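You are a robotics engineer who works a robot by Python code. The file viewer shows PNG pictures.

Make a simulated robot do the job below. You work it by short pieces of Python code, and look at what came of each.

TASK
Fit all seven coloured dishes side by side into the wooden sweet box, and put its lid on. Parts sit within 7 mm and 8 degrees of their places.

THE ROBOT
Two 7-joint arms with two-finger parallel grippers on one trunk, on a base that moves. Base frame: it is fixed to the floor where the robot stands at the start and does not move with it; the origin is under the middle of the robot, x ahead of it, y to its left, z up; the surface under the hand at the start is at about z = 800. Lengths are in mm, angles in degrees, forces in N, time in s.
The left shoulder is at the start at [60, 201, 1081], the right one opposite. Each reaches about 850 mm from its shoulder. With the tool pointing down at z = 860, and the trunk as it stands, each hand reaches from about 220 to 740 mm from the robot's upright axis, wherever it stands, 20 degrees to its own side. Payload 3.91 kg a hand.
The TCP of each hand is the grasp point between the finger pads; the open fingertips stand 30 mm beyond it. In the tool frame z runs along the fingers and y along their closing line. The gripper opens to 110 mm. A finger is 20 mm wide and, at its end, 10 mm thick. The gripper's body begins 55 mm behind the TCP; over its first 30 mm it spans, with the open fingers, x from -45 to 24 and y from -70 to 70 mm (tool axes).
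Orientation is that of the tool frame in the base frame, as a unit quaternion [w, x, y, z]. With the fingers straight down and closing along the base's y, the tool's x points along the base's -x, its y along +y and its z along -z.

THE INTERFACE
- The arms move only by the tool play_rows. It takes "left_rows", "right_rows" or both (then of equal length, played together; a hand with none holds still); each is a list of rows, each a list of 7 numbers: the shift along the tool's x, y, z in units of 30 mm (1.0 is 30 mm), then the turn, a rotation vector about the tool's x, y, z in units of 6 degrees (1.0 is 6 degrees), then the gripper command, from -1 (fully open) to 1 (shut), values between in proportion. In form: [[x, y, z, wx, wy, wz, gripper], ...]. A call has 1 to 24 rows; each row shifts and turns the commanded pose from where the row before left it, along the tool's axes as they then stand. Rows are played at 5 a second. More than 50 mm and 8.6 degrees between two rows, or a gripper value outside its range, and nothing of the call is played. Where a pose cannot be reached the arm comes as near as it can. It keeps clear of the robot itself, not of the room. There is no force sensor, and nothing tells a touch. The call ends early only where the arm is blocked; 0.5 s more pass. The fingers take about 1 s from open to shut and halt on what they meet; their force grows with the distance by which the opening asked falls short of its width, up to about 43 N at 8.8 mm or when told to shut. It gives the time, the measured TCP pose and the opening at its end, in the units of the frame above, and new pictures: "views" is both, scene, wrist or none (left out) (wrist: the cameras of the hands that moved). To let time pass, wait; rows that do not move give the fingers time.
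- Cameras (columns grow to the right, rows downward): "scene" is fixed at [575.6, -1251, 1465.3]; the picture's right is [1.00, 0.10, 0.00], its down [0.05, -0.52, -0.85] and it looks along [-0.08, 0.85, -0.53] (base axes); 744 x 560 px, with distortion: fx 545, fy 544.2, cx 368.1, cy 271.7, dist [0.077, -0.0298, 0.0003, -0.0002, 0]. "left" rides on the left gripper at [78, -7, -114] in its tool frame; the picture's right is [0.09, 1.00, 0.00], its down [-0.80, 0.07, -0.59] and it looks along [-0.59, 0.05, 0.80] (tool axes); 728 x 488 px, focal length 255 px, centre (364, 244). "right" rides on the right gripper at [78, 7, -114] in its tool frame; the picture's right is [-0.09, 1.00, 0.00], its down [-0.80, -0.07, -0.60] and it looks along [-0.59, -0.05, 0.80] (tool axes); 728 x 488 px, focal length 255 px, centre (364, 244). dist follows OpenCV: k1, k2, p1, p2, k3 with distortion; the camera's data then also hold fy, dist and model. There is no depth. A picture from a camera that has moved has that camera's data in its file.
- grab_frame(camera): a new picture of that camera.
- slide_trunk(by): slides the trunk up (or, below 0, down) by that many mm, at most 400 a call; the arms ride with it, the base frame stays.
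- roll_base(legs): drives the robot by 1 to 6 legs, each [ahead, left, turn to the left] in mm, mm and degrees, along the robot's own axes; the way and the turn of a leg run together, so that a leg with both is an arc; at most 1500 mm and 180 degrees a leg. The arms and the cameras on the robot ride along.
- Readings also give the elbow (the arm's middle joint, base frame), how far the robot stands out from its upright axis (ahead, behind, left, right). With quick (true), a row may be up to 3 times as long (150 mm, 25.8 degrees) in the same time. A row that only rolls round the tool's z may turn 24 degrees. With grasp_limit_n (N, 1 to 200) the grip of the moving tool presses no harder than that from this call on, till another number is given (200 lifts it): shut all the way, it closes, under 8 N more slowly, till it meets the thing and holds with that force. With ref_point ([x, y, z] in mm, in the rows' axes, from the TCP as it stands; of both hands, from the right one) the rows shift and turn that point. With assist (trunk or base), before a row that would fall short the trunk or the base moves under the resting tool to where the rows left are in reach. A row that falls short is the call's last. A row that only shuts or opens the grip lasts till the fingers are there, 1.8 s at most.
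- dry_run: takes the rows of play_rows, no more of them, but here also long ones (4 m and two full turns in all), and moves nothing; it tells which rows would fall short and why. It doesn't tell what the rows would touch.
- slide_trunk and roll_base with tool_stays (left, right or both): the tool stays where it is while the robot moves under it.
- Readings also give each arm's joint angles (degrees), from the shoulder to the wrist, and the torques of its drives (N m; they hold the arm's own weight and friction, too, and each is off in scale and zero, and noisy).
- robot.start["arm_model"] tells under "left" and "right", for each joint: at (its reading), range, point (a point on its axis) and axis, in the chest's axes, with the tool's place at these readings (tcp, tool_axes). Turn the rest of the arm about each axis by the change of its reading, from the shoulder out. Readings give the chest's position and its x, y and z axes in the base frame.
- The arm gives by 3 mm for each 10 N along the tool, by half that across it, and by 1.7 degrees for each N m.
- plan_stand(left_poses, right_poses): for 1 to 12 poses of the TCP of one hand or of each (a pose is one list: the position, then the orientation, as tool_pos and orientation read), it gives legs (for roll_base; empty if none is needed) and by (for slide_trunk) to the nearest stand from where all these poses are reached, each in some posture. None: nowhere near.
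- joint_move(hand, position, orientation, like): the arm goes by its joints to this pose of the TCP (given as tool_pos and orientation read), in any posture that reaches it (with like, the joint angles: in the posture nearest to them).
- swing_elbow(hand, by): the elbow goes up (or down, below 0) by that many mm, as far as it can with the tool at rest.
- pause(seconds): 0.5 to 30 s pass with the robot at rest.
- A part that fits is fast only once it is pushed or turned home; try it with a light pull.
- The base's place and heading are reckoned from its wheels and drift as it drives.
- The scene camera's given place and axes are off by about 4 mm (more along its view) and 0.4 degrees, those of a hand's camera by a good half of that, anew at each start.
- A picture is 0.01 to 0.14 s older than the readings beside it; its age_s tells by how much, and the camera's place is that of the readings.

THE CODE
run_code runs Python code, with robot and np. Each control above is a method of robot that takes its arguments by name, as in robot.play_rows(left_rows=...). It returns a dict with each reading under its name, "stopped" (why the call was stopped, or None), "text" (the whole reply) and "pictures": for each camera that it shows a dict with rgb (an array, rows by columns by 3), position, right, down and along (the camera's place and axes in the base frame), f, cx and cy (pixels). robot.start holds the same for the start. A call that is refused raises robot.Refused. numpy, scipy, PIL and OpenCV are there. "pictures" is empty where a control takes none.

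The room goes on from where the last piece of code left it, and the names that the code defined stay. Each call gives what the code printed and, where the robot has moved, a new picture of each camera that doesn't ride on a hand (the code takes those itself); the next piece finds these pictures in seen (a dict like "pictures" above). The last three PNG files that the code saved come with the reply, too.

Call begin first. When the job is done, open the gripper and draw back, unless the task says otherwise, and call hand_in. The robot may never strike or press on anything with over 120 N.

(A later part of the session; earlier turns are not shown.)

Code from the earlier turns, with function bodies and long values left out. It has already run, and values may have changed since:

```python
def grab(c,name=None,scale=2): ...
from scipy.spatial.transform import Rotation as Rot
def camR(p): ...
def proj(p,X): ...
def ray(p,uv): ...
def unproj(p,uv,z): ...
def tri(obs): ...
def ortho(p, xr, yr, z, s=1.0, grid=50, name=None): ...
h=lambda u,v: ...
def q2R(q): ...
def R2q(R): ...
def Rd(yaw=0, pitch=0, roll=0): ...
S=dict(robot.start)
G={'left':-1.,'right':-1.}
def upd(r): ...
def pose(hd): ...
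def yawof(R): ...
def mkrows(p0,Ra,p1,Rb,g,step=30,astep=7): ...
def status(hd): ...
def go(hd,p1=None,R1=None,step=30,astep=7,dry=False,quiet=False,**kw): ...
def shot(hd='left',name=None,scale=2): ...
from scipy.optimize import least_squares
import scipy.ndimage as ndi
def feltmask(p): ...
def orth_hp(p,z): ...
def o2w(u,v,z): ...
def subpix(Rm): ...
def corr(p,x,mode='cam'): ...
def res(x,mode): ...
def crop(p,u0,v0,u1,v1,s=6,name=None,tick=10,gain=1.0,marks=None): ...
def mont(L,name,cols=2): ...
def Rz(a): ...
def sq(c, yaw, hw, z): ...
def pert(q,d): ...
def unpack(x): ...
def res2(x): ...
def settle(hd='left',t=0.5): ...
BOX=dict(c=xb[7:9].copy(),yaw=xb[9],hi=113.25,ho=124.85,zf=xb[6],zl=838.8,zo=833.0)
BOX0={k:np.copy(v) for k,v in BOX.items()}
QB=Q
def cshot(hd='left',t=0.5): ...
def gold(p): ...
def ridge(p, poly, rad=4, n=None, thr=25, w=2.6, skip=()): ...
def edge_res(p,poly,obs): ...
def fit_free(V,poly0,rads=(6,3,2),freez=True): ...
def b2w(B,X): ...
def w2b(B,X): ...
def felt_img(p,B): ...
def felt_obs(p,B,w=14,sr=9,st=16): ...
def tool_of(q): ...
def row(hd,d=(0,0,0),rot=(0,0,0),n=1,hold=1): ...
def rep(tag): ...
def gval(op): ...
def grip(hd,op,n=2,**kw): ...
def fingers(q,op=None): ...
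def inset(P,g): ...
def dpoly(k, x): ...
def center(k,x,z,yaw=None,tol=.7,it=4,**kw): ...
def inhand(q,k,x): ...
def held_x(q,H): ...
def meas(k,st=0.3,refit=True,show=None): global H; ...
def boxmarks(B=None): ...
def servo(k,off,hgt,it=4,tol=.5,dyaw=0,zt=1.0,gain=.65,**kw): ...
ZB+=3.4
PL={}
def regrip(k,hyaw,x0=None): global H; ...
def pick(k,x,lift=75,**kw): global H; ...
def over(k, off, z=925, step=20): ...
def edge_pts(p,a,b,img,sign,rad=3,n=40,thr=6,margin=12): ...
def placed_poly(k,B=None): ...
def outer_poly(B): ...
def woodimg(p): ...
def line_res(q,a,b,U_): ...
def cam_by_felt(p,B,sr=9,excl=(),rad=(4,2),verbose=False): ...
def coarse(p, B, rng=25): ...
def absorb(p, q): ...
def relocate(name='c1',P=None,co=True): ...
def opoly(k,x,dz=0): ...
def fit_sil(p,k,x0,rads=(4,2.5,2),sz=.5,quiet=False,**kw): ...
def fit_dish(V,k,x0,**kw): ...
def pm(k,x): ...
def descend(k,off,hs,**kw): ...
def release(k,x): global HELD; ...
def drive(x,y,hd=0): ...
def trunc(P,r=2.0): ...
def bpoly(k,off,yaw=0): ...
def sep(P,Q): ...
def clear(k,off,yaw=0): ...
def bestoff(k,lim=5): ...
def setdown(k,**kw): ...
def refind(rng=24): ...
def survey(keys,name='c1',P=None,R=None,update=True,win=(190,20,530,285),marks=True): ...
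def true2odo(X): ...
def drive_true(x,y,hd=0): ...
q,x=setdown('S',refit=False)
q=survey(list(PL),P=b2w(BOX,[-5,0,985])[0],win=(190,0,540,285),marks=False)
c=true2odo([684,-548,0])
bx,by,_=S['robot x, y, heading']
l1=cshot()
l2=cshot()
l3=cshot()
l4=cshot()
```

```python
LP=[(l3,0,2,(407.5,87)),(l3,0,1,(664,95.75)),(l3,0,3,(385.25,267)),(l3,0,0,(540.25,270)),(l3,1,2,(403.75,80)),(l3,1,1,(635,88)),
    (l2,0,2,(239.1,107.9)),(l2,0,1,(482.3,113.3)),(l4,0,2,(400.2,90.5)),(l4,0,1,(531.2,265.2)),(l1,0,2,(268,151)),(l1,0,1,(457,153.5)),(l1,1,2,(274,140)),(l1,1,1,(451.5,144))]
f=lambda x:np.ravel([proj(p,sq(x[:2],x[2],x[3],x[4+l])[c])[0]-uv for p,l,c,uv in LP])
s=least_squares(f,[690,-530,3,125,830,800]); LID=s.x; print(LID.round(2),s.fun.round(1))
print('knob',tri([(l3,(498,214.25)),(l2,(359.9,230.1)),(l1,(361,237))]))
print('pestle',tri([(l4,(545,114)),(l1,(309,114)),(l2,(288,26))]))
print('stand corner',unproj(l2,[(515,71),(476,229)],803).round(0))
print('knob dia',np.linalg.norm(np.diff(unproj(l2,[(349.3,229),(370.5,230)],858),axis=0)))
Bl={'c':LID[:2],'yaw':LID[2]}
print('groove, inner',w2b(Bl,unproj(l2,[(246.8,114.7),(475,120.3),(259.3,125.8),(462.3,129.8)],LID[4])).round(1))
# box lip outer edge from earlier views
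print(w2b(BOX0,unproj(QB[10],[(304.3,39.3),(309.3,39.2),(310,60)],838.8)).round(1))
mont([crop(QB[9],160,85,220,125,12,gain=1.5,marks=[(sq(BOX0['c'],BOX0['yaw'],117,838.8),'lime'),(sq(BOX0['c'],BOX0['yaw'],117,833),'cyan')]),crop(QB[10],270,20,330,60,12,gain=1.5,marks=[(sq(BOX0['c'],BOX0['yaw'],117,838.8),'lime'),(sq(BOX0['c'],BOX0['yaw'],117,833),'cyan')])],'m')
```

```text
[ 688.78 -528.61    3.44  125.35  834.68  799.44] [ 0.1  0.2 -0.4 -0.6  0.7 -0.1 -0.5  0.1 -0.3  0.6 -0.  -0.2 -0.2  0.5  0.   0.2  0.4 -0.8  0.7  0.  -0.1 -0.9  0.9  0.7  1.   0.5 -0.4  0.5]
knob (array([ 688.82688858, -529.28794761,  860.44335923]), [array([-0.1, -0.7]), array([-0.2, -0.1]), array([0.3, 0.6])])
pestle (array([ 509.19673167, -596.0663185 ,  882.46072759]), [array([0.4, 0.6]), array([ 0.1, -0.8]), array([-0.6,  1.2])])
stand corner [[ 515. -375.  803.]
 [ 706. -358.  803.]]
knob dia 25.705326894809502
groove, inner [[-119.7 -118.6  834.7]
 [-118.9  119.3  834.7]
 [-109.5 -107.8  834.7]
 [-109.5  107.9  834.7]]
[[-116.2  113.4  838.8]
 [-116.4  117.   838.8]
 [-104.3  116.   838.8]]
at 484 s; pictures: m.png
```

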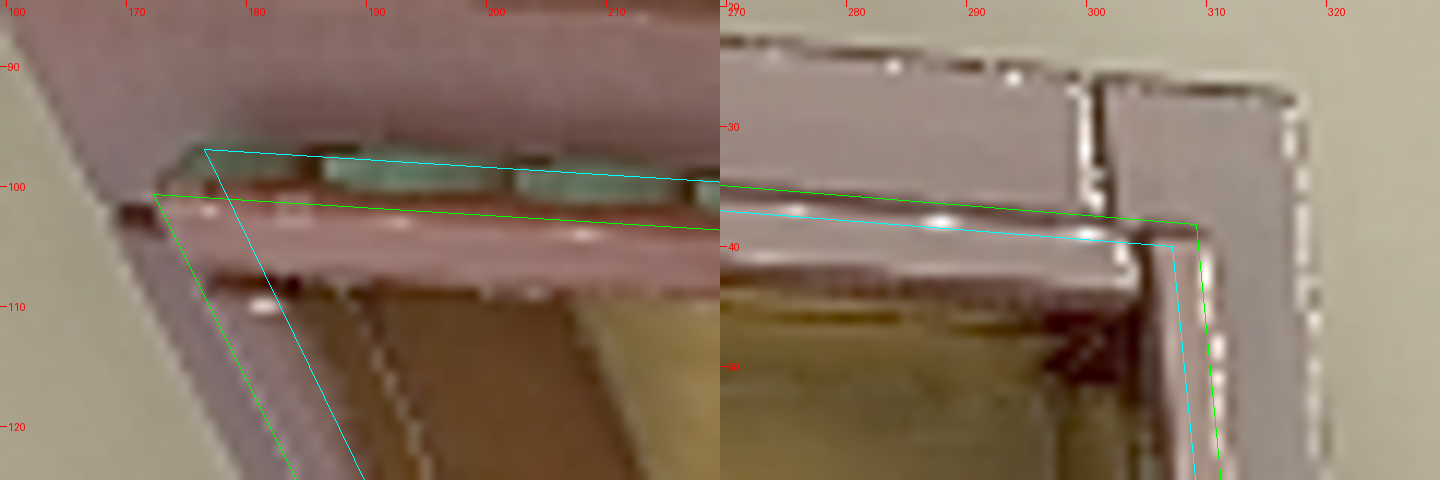

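```python
def lpoly(x,hw,dz=0):
    R=Rz(x[3])
    if len(x)>4: R=Rot.from_rotvec(np.radians([x[4],x[5],0])).as_matrix()@R
    return np.array([[hw,hw,dz],[-hw,hw,dz],[-hw,-hw,dz],[hw,-hw,dz]])@R.T+np.array(x[:3])
def groove_pts(p,a,b,rad,n=60):
    img=np.log(p['rgb'].astype(np.float32)[...,0]+10)
    Ln=np.linalg.norm(b-a); t=np.linspace(.03,.97,n); X=a+(b-a)*t[:,None]
    uv=proj(p,X); d=proj(p,X+(b-a)/Ln)-uv; d/=np.linalg.norm(d,axis=1)[:,None]+1e-9; nr=np.c_[-d[:,1],d[:,0]]
    ss=np.arange(-rad-3,rad+3.01,.25); out=[]
    for i in range(n):
        if not(6<uv[i,0]<722 and 4<uv[i,1]<255+(uv[i,0]-200)*.06): continue
        pr_=0
        for tt in(-3,-2,-1,0,1,2,3):
            P=uv[i]+ss[:,None]*nr[i]+tt*d[i]; pr_=pr_+ndi.map_coordinates(img,[P[:,1],P[:,0]],order=1,mode='nearest')/7
        sm=ndi.gaussian_filter1d(pr_,1.5); g=np.minimum(np.roll(sm,8)-sm,np.roll(sm,-8)-sm); g[np.abs(ss)>rad]=-1; j=np.argmax(g)
        if g[j]>.07: out.append(uv[i]+ss[j]*nr[i])
    return np.array(out)
def fit_lid(p,x0,rads=(4,2.5,2),sz=.3,st=None,quiet=False):
    x=np.array(x0,float); xi=x.copy()
    for rad in rads:
        P=lpoly(x,119.1); E=[(e,groove_pts(p,P[e],P[(e+1)%4],rad)) for e in range(4)]; E=[(e,a) for e,a in E if len(a)]
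        f=lambda y:np.concatenate([line_res(p,lpoly(y,119.1)[e],lpoly(y,119.1)[(e+1)%4],a)/.3 for e,a in E]+[[(y[2]-xi[2])/sz*3],(y[4:]-xi[4:])/(st or .01)*3,(y[:2]-xi[:2])/5])
        s=least_squares(f,x,loss='cauchy'); x=s.x
    if not quiet: print('lid',x.round(2),[(e,len(a)) for e,a in E],'mad',(np.median(np.abs(s.fun))*.3).round(2))
    return x
ZL=834.7
xl=np.array([LID[0],LID[1],ZL,LID[2]])
for p in (l2,l3,l4): fit_lid(p,xl,rads=(2.5,2))
G['left']=gval(50)
go('left',[xl[0]-10,xl[1]-10,950],Rd(48),step=20,quiet=True)
go('left',[xl[0],xl[1],905],Rd(48),step=15)
q=cshot(); xl=fit_lid(q,xl,sz=2)
crop(q,0,0,728,330,2,'c1',tick=50,marks=[(lpoly(xl,119.1),'lime'),(lpoly(xl,125.2),'red')])
```

```text
lid [ 688.15 -528.66  835.6     3.36] [(0, 39), (1, 60), (2, 34)] mad 0.04
lid [ 688.48 -529.38  835.78    3.41] [(0, 24), (1, 53), (2, 60), (3, 23)] mad 0.03
lid [ 688.93 -528.86  834.7     3.43] [(1, 56), (2, 58)] mad 0.05
left t 487.8 [ 689.5 -530.2  905.3] yaw 48.3 z-axis [-0.004  0.005 -1.   ] open 49.9 J [-4.5, 69.8, -12.5, 37.0, -9.0, 74.0, 49.4] elbow [386.7, -526.8, 1196.7]
lid [ 688.23 -528.39  835.66    3.29] [(0, 18), (1, 38), (2, 33), (3, 28)] mad 0.13
at 488 s; pictures: scene, c1.png
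```

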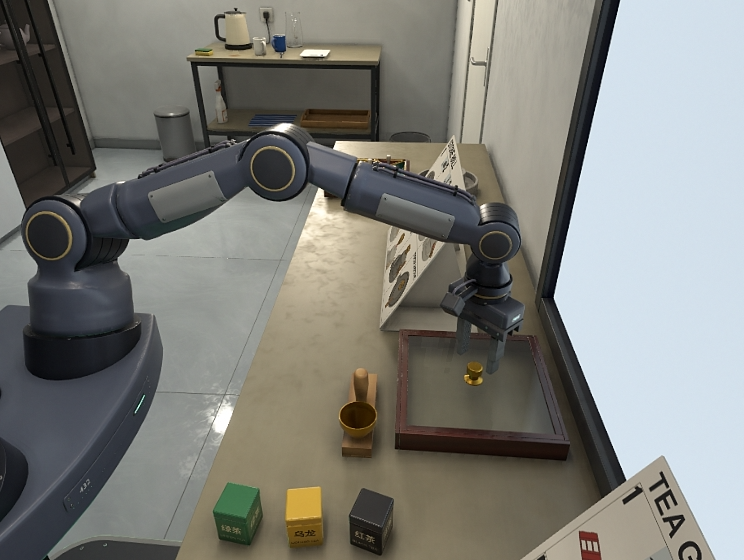

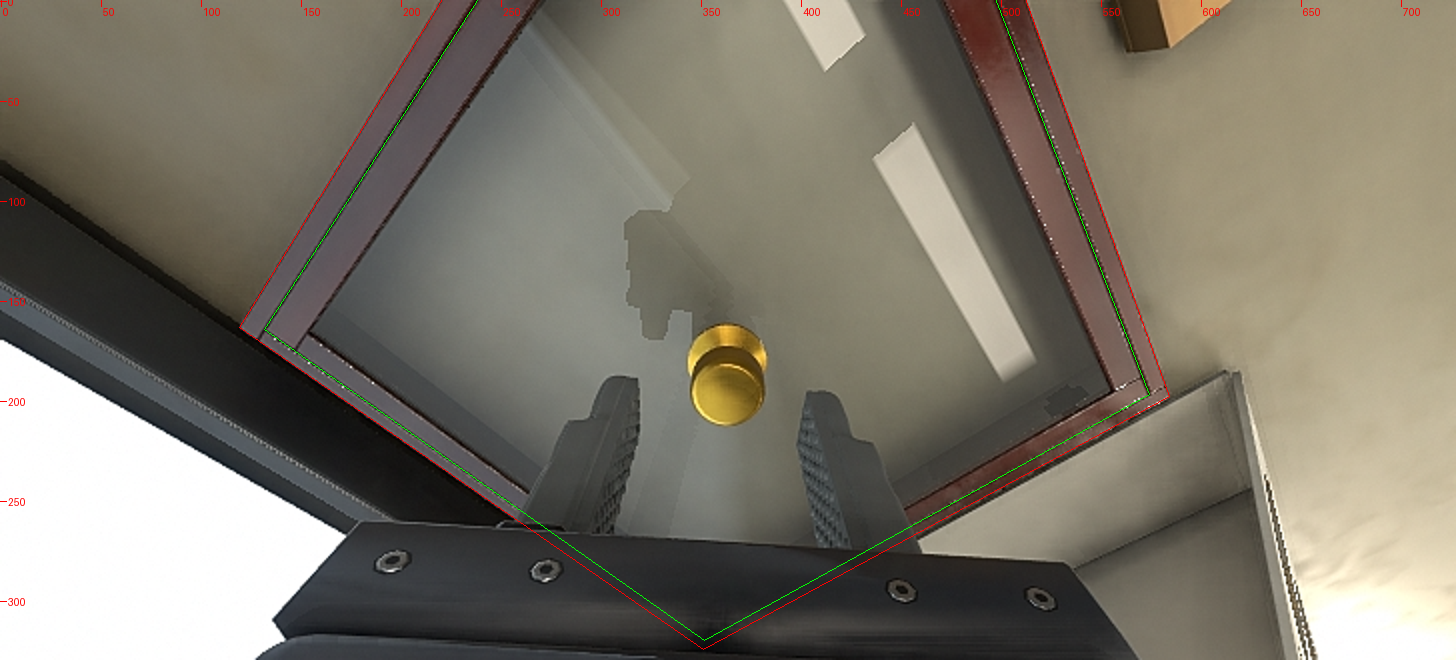

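```python
for i in range(5):
    q=cshot(); xl=fit_lid(q,xl[:4],sz=2,quiet=True); t,R=tool_of(q)
    e=np.array([xl[0],xl[1],xl[2]+37.5])-t; tl=np.degrees(np.cross(R[:,2],[0,0,-1])); print(xl.round(1),'err',e.round(1),tl[:2].round(2))
    if np.abs(e).max()<.7 or i==4: break
    row('left',e-np.clip(e*.35,-.8,.8),tl*.8 if np.abs(tl).max()>.4 else (0,0,0),n=int(np.linalg.norm(e)/6)+1)
assert np.abs(e).max()<2.5
grip('left',0,3,grasp_limit_n=200)
q=cshot(); xl=fit_lid(q,xl,sz=2); H=inhand(q,'L',xl); print(H[0].round(1),S['left_joint torques'])
row('left',(0,0,18),n=5)
q=cshot(); xp=held_x(q,H); x2=fit_lid(q,xp,sz=2,st=3); print(xp.round(2),S['left_opening'],S['left_joint torques'])
crop(q,0,0,728,330,2,'c1',tick=50,marks=[(lpoly(xp,119.1),'lime')])
```

```text
[ 688.3 -528.4  835.8    3.3] err [ -1.9   2.3 -32.2] [-0.26 -0.23]
[ 688.2 -529.   835.     3.3] err [ 1.2 -0.7 -1.9] [-0.22 -0.21]
[ 688.7 -528.9  834.9    3.4] err [ 0.1 -0.3 -1.3] [-0.25 -0.23]
[ 689.6 -529.4  835.3    3.4] err [-0.8  0.8 -0.4] [-0.29 -0.18]
[ 689.2 -528.3  835.7    3.4] err [ 0.5 -0.5  0.5] [-0.23 -0.15]
opening 24.8
lid [ 688.66 -527.7   835.6     3.39] [(0, 4), (1, 36), (2, 32), (3, 19)] mad 0.02
[-0.3  0.2 37.3] [-6.65, -21.02, 0.08, -5.6, -0.2, 0.05, 0.02]
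lid [ 689.13 -525.92  853.25    3.39    0.17    0.05] [(0, 7), (1, 36), (2, 32), (3, 19)] mad 0.01
[ 688.99 -525.87  853.03    3.43    0.01    0.04] 24.8 [-8.23, -22.68, 0.52, -6.81, 0.04, 0.02, -0.02]
at 498 s; pictures: scene, c1.png
```

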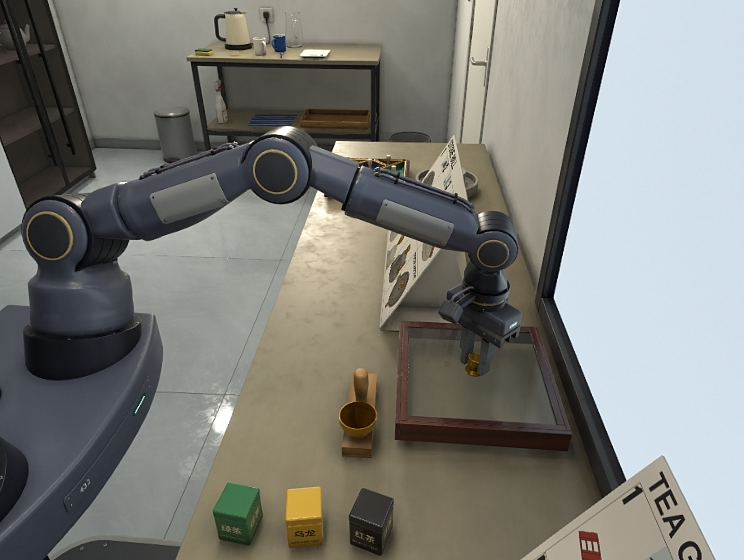

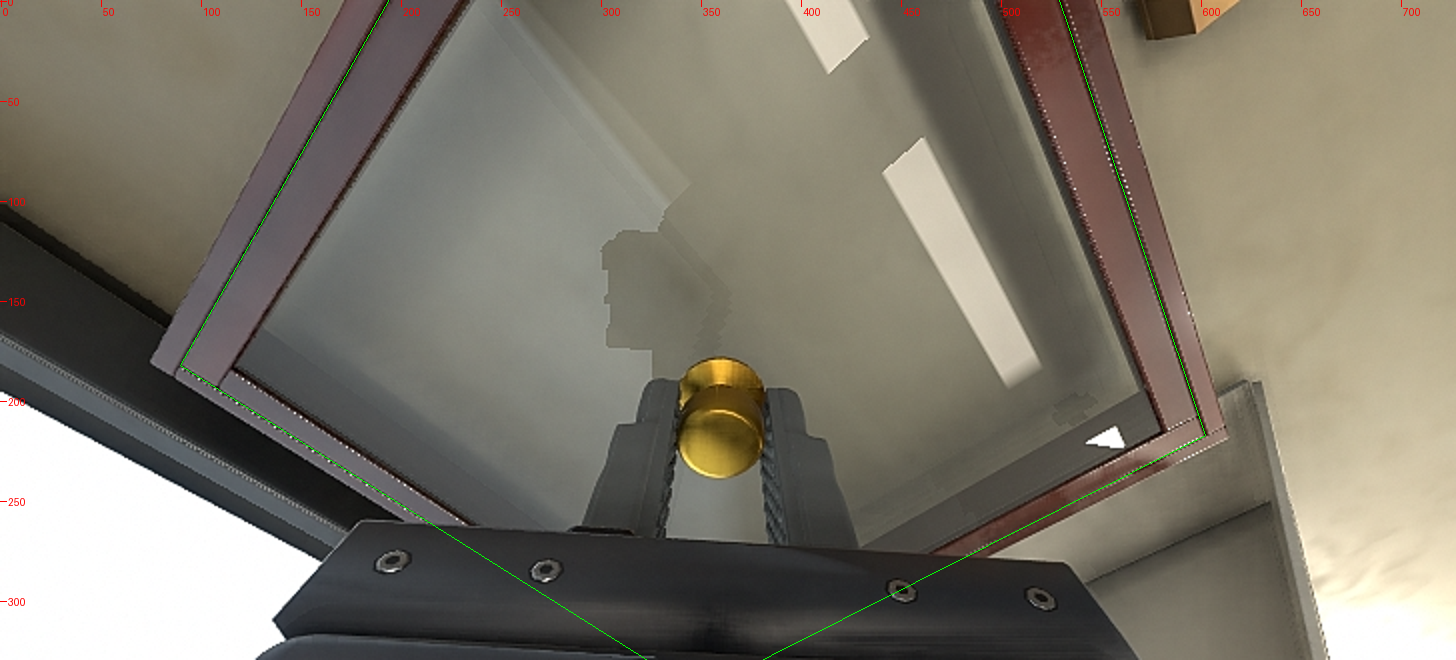

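```python
HELD='L'
go('left',[675,-555,1000],Rd(48.3),dry=True)
go('left',[688,-552,930],Rd(48.3),step=8,quiet=True)
go('left',[680,-555,1000],Rd(48.3),step=10)
go('left',[400,-555,1000],Rd(48.3),step=14)
q=cshot(); xp=held_x(q,H); x2=fit_lid(q,xp,sz=2,st=3); print(xp.round(2),S['left_opening'])
crop(q,0,0,728,330,2,'c1',tick=50,marks=[(lpoly(xp,119.1),'lime')])
```

```text
every row is in reach
left t 501.7 [ 679.2 -553.4  999.9] yaw 48.3 z-axis [ 0.005 -0.002 -1.   ] open 24.8 J [-9.6, 62.4, -12.7, 36.4, -8.8, 82.9, 51.5] elbow [372.0, -536.9, 1244.5]
left t 506.0 [ 399.4 -554.6 1001.4] yaw 48.4 z-axis [-0.013  0.005 -1.   ] open 24.8 J [-23.6, 17.7, -16.3, 114.5, -19.0, 53.6, 66.9] elbow [166.8, -473.5, 1393.5]
lid [ 399.85 -553.6   963.56    3.46    0.18    0.63] [(0, 18), (1, 36), (2, 32), (3, 19)] mad 0.02
[ 399.66 -553.59  963.3     3.49    0.08    0.62] 24.8
at 507 s; pictures: scene, c1.png
```

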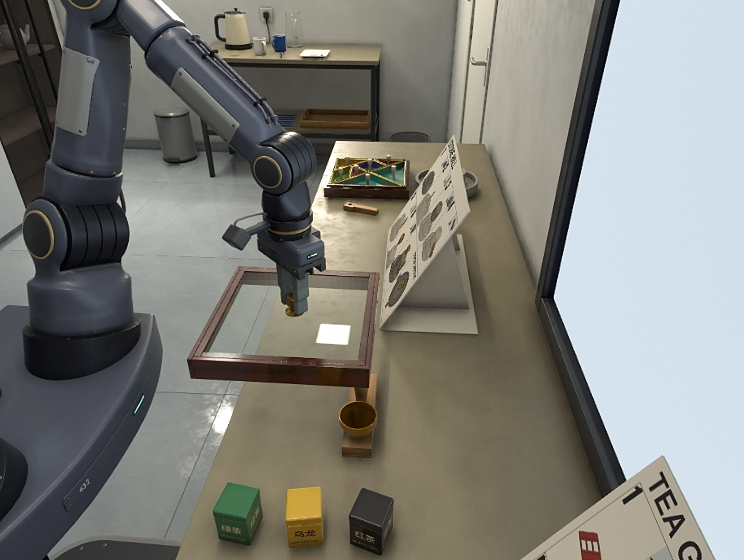

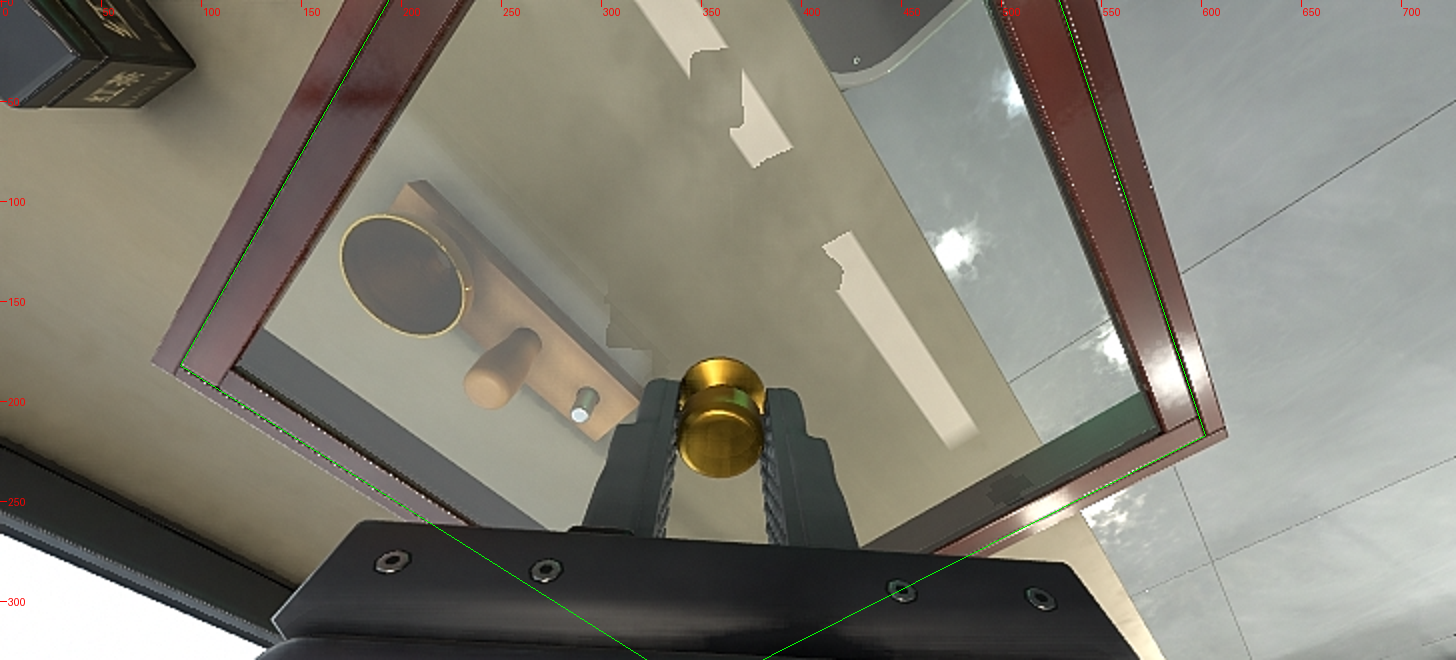

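```python
go('left',[385,-555,1000],Rd(48.3),step=10,quiet=True)
drive_true(-10,-420)
drive_true(-5,120)
go('left',[BOX['c'][0]-5,BOX['c'][1]-10,985],Rd(48.3),step=12)
p=cshot(); xp=held_x(p,H); x2=fit_lid(p,xp,sz=2,st=3); print(xp.round(2))
crop(p,0,0,728,330,2,'c1',tick=50,marks=boxmarks()+[(placed_poly(j),'magenta') for j in PL])
```

```text
[-9.6, -407.6, 1.5] [-6.5, -409.3, 1079.6] [357.0, -209.4, 1001.2] [250.9, -730.7, 1077.6]
[-24.8, 117.4, 2.2] [-21.6, 118.5, 1078.5] [341.4, 321.2, 1001.6] [238.4, -201.9, 1078.4]
left t 514.6 [393.1 369.4 985.5] yaw 48.4 z-axis [-0.002  0.004 -1.   ] open 24.8 J [-15.5, 22.3, -18.0, 108.0, -17.4, 51.6, 56.1] elbow [150.7, 402.2, 1386.7]
lid [393.66 369.68 947.72   3.39   0.32  -0.22] [(0, 12), (1, 36), (2, 32), (3, 14)] mad 0.01
[393.61 369.88 947.59   3.48   0.08  -0.22]
at 515 s; pictures: scene, c1.png
```

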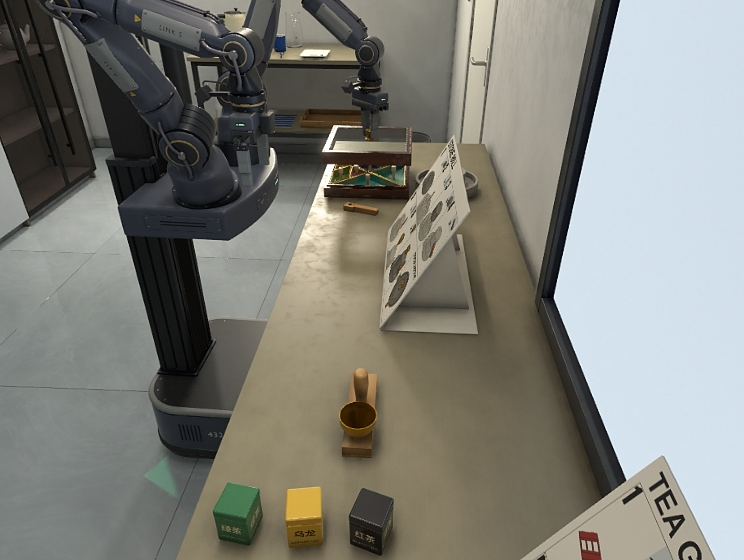

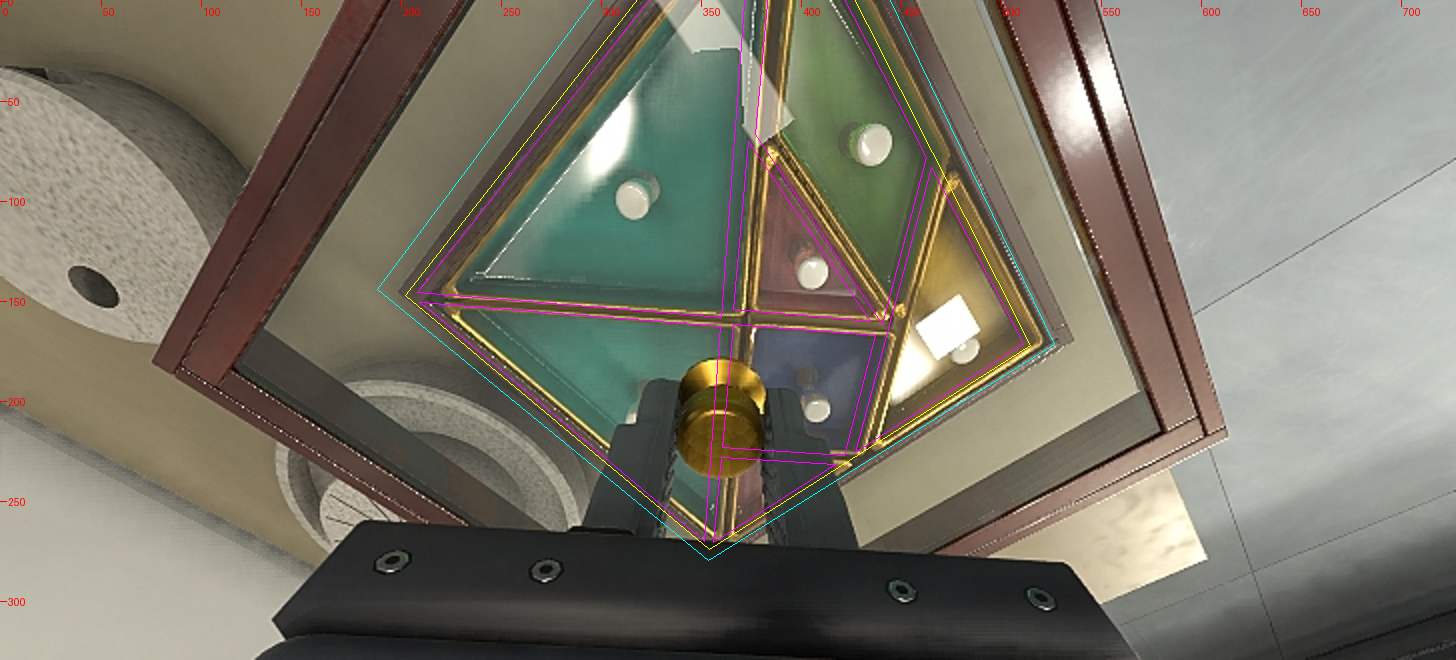

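```python
pg=p
crop(pg,160,0,560,290,4,'c1',tick=20,gain=1.2)
go('left',[BOX['c'][0]-30,BOX['c'][1]-250,1020],Rd(3.3),step=14,astep=3)
p=cshot(); pside=p; xp=held_x(p,H); x2=fit_lid(p,xp,sz=2,st=3); print(xp.round(2))
crop(p,364,0,728,300,4,'c2',tick=20,marks=boxmarks()+[(placed_poly(j),'magenta') for j in PL])
```

```text
left t 519.9 [ 364.4  128.6 1020.8] yaw 3.4 z-axis [-0.002 -0.    -1.   ] open 24.8 J [-36.3, 32.6, 0.1, 101.4, -18.6, 59.7, 49.2] elbow [176.2, 323.1, 1384.1]
lid [364.11 129.9  982.77 -41.37  -0.72  -0.12] [(0, 12), (1, 36), (2, 31), (3, 11)] mad 0.03
[364.76 129.41 983.24 -41.42  -0.37   0.18]
at 520 s; pictures: scene, c1.png, c2.png
```

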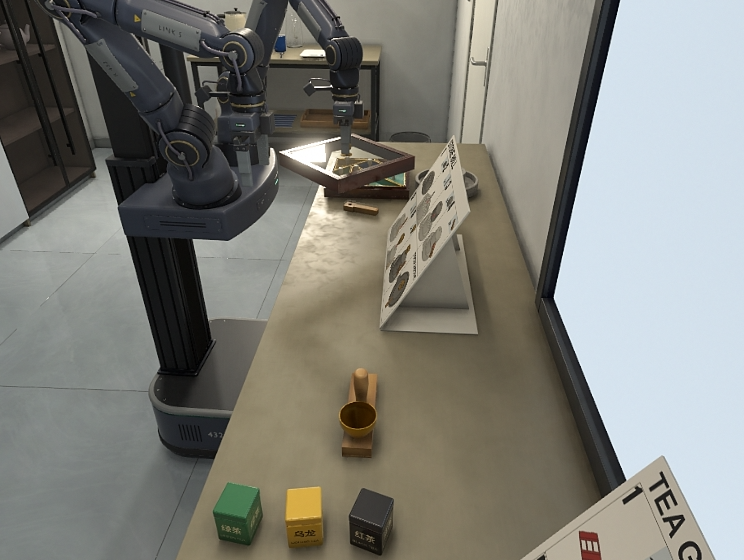

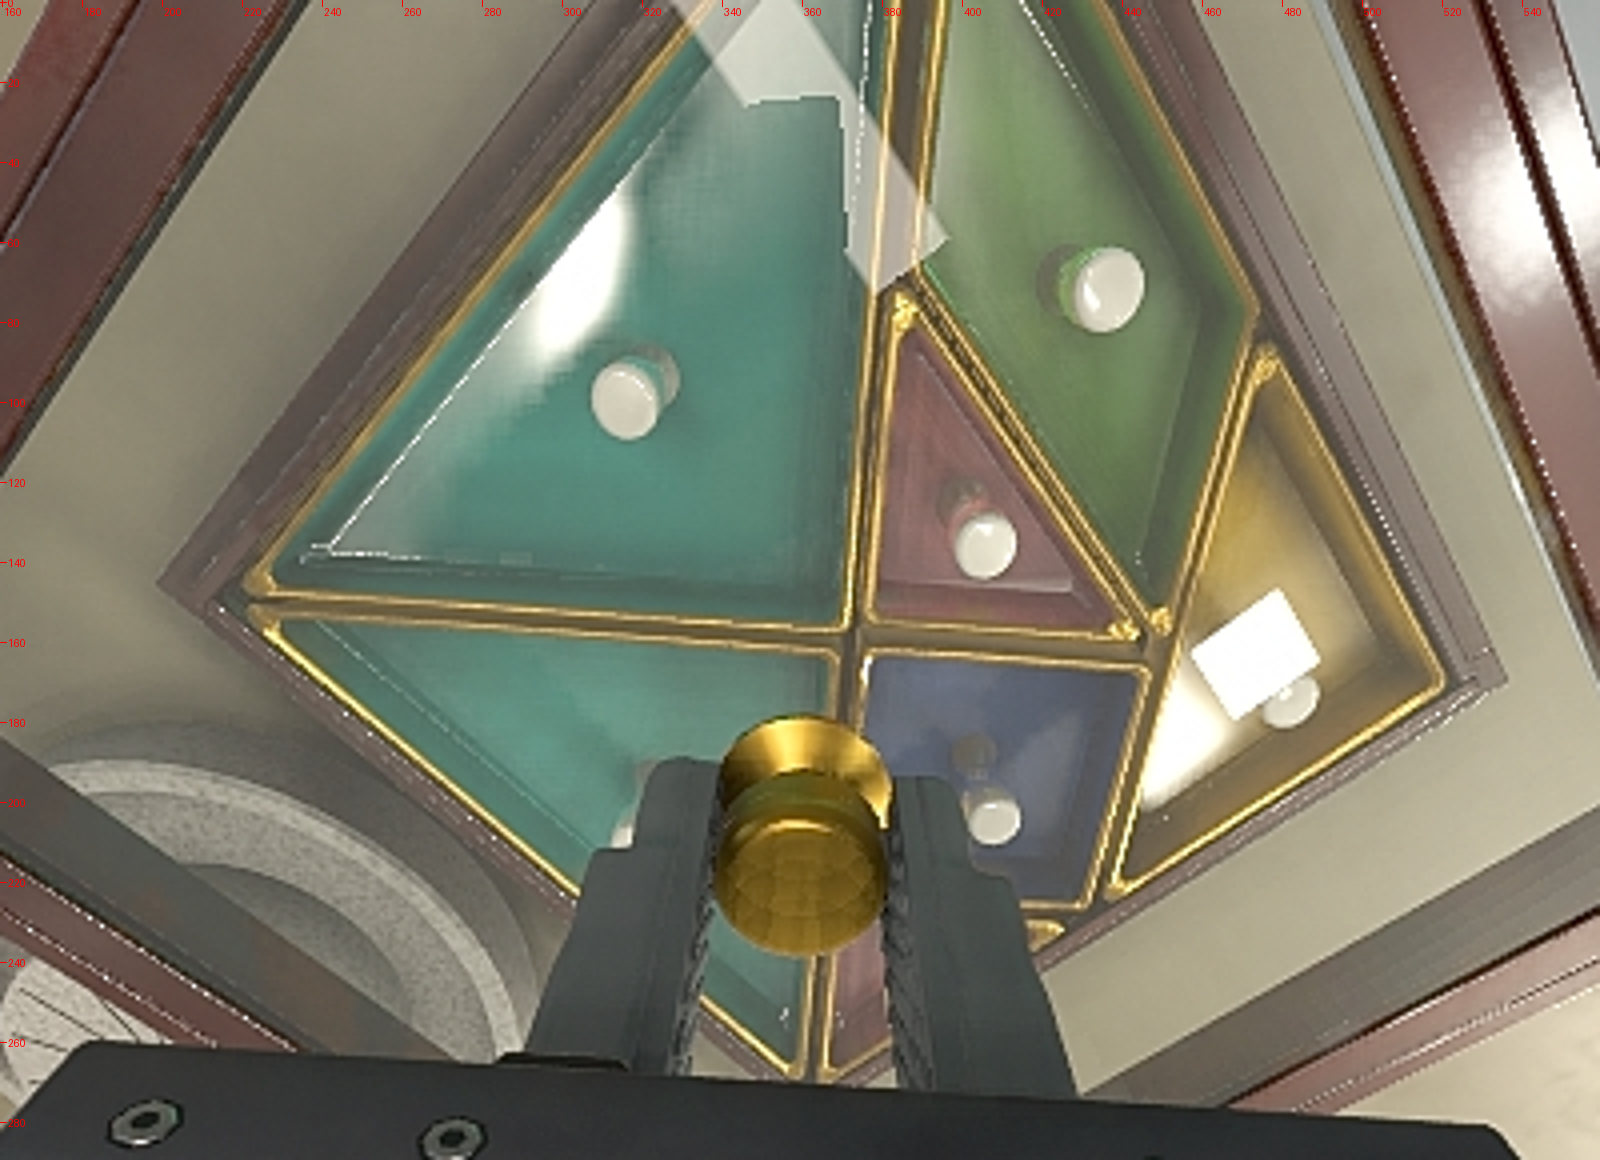

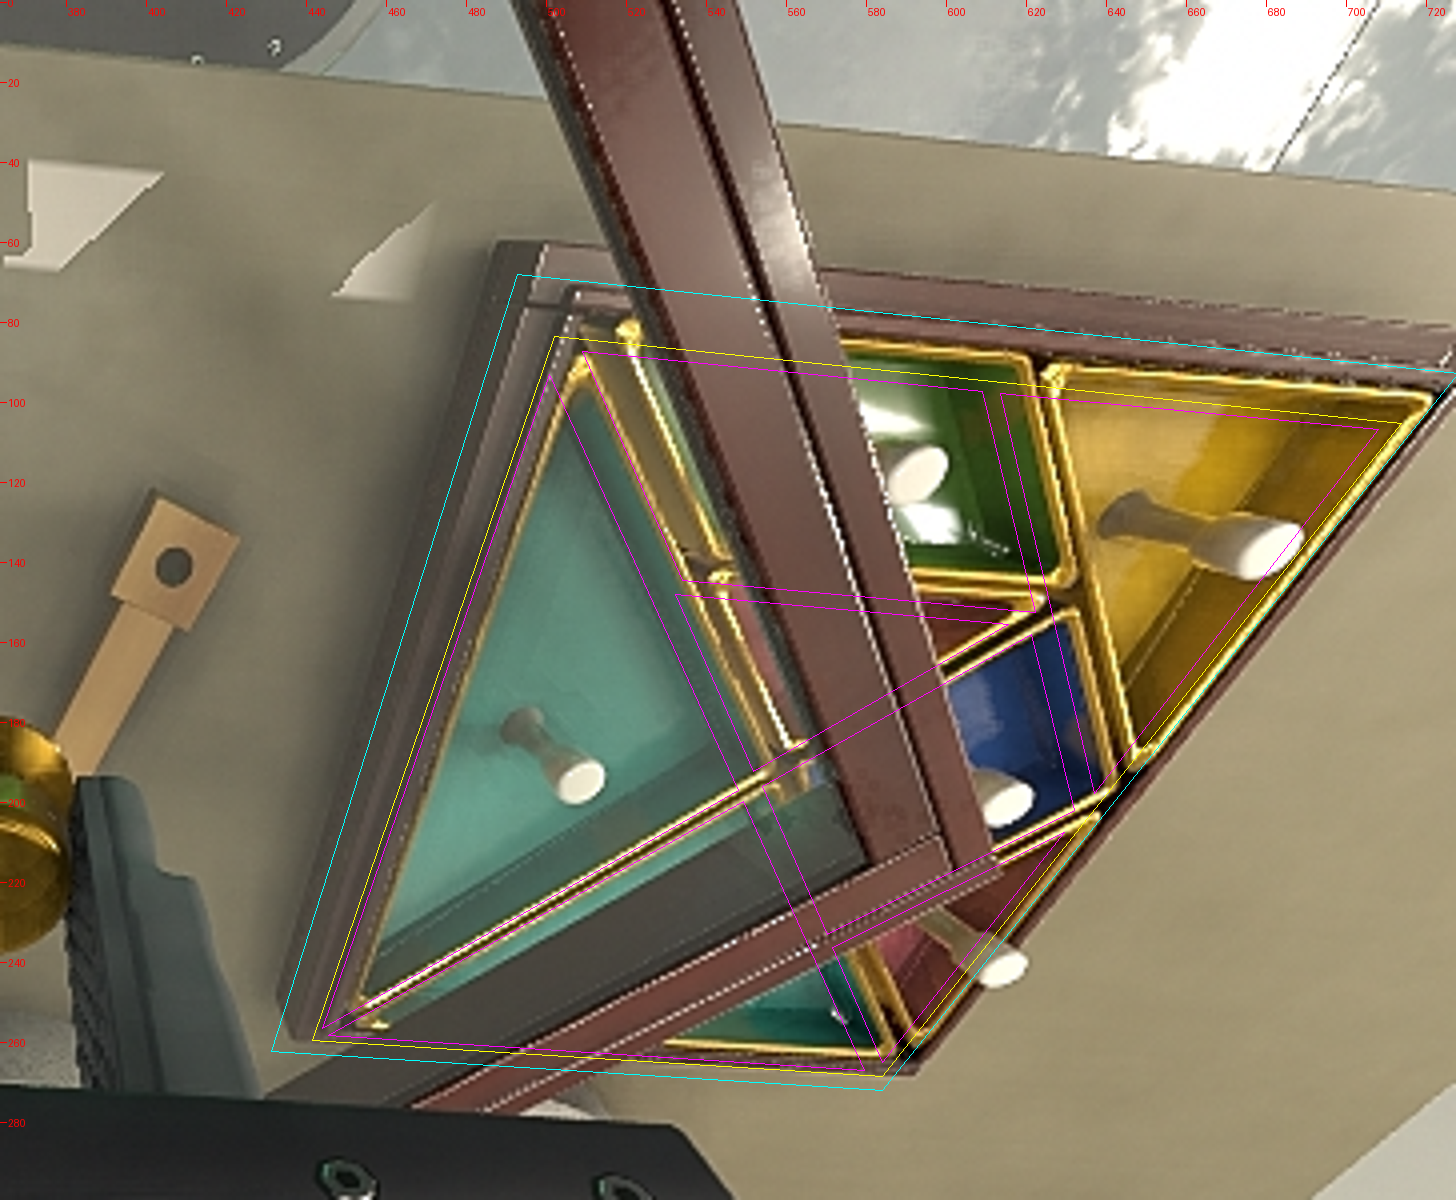

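```python
C=unproj(pg,[(198.3,145),(536,169.3)],833); print(C,np.linalg.norm(C[0]-C[1])/np.sqrt(2))
BOX['c']=C.mean(0)[:2]; BOX['yaw']=np.degrees(np.arctan2(*(C[0]-C[1])[[1,0]]))+45; print(BOX['c'],BOX['yaw'])
for pp in (pside,pg,pg):
    q,d,n=cam_by_felt(pp,BOX,verbose=True); print(d.round(2))
    if pp is pg: absorb(pp,q)
print(BOX['c'],BOX['yaw'])
LH=835.4-800.1   # lid height
ZLS=833.0+LH     # lid top when seated
def lmeas():
    p=cshot(); q,d,n=cam_by_felt(p,BOX,rad=(3,2)); xp=held_x(q,H); x=fit_lid(q,xp,sz=.5,st=.5,rads=(3,2),quiet=True)
    bot=lpoly(x,119,-LH); c=w2b(BOX,bot.mean(0))[0]
    print('lid off %s above seat %.1f yaw %.2f tilt %s | dcam %s slip %s'%((c[:2]-[.15,0]).round(2),x[2]-ZLS,x[3]-BOX['yaw'],x[4:].round(2),d.round(1),(x-xp).round(2)),S['left_joint torques'][:4])
    return q,x,bot.mean(0)
def lservo(hgt,it=3,tol=.5):
    for i in range(it+1):
        q,x,c=lmeas(); e=np.r_[b2w(BOX,[.15,0,0])[0][:2]-c[:2],ZLS+hgt-x[2]]; ey=BOX['yaw']-x[3]
        if (np.abs(e[:2]).max()<tol and abs(e[2])<1 and abs(ey)<.27 and np.abs(x[4:]).max()<.35) or i==it: break
        tl=np.where(np.abs(x[4:])>.3,-x[4:]*.7,0)
        e=e-np.clip(e*.35,-.8,.8)
        row('left',e,(tl[0],tl[1],ey*.7 if abs(ey)>.25 else 0),n=int(np.linalg.norm(e)/4)+1)
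    return q,x
go('left',[BOX['c'][0],BOX['c'][1]-60,1000],Rd(BOX['yaw']+44.9),step=14,astep=3,quiet=True)
go('left',[BOX['c'][0],BOX['c'][1],960],Rd(BOX['yaw']+44.9),step=10)
q,x=lservo(35)
crop(q,0,0,728,330,2,'c1',tick=50,marks=boxmarks()+[(placed_poly(j),'magenta') for j in PL]+[(lpoly(x,119.1),'lime')])
```

```text
[[521.6777402  268.60793855 833.        ]
 [256.46169632 500.3566114  833.        ]] 249.04517391541577
[389.06971826 384.48227497] 3.8526843670621744
felt 0 edges [(1, 30, np.float64(0.17))] rims [13, 38, 28, 27, 25, 17, 27]
[ 0.65 -0.61 -0.51 -0.05  0.01  0.02]
felt 0 edges [(1, 28, np.float64(0.01)), (2, 26, np.float64(0.15)), (3, 4, np.float64(-0.12))] rims [23, 25, 28, 34, 15, 38, 35]
[-0.05 -0.61 -0.11 -0.04 -0.04 -0.01]
felt 0 edges [(1, 28, np.float64(0.02)), (2, 26, np.float64(0.15)), (3, 4, np.float64(-0.12))] rims [23, 25, 28, 34, 15, 38, 35]
[-0.18  0.17 -0.11 -0.03 -0.04  0.  ]
[388.92510575 385.27982824] 3.8651783457512963
left t 526.7 [388.5 384.4 958.6] yaw 49.3 z-axis [ 0.001 -0.002 -1.   ] open 24.8 J [-12.5, 24.1, -19.1, 110.1, -16.9, 46.4, 53.9] elbow [160.0, 403.6, 1378.9]
lid off [-0.02 -1.13] above seat 53.6 yaw 0.36 tilt [-0.11 -0.29] | dcam [-0.   0.5  0.2  0.1 -0.  -0.1] slip [ 0.09 -0.17  0.14 -0.1   0.19  0.04] [-4.4, -11.3, 1.47, -4.95]
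lid off [ 0.21 -0.41] above seat 35.8 yaw -0.16 tilt [-0.12 -0.19] | dcam [-0.2 -0.2 -0.1 -0.  -0.  -0.1] slip [ 0.06 -0.16  0.14 -0.1   0.19  0.02] [-4.5, -11.88, 1.26, -4.75]
at 529 s; pictures: scene, c1.png
```

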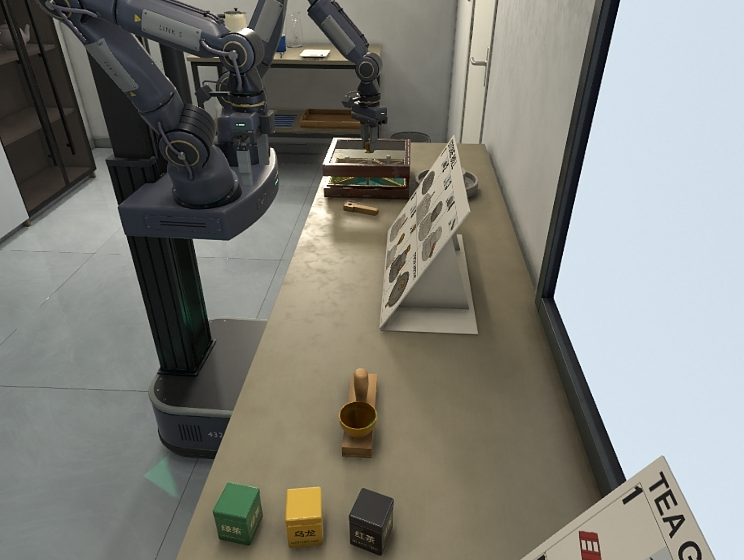

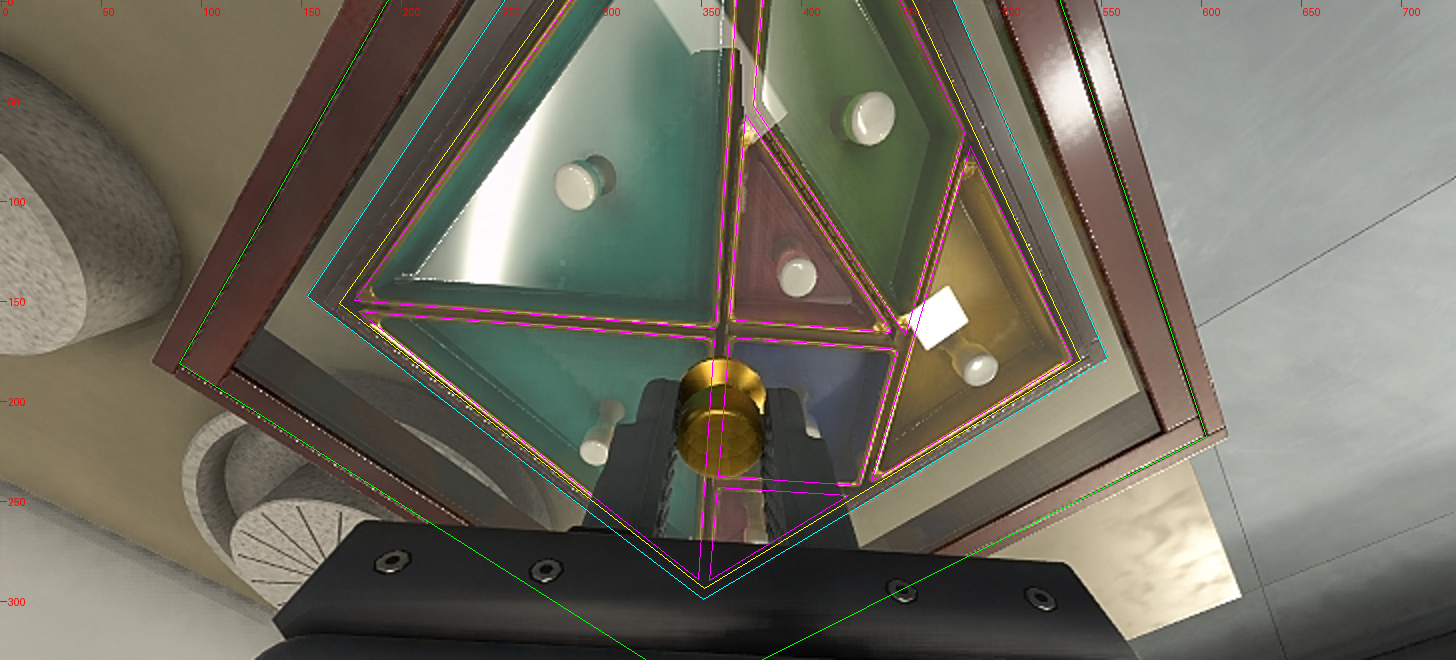

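```python
_edge_pts=edge_pts
def edge_pts(*a,**k): return np.zeros((0,2)) if NOEDGE else _edge_pts(*a,**k)
NOEDGE=True
q,x=lservo(18,it=1)
q,x=lservo(8.5,it=4,tol=.45)
crop(q,0,0,728,330,2,'c1',tick=50,marks=[(placed_poly(j),'magenta') for j in PL])
crop(shot('scene'),305,120,435,215,10,'c2',gain=1.4)
```

```text
lid off [ 0.21 -0.34] above seat 36.1 yaw -0.21 tilt [-0.42 -0.18] | dcam [-0.2  0.8  0.3 -0.3 -0.  -0.1] slip [ 0.05 -0.15  0.14 -0.1   0.19  0.01] [-4.39, -11.75, 1.32, -4.53]
lid off [0.17 0.49] above seat 19.7 yaw -0.19 tilt [0.07 0.06] | dcam [-0.1 -0.1  0.2 -0.3  0.  -0.1] slip [ 0.04 -0.14  0.12 -0.1   0.19  0.01] [-4.67, -11.68, 1.21, -4.51]
lid off [0.21 0.48] above seat 19.6 yaw -0.20 tilt [0.07 0.08] | dcam [-0.1 -0.1  0.2 -0.3  0.  -0.1] slip [ 0.05 -0.14  0.13 -0.1   0.19  0.01] [-4.78, -12.18, 1.45, -4.36]
lid off [ 0.01 -0.34] above seat 7.9 yaw -0.17 tilt [0.11 0.05] | dcam [-0.2  0.7  0.1 -0.2  0.  -0. ] slip [ 0.05 -0.13  0.13 -0.1   0.19  0.01] [-4.75, -12.61, 1.11, -4.22]
at 533 s; pictures: scene, c1.png, c2.png
```

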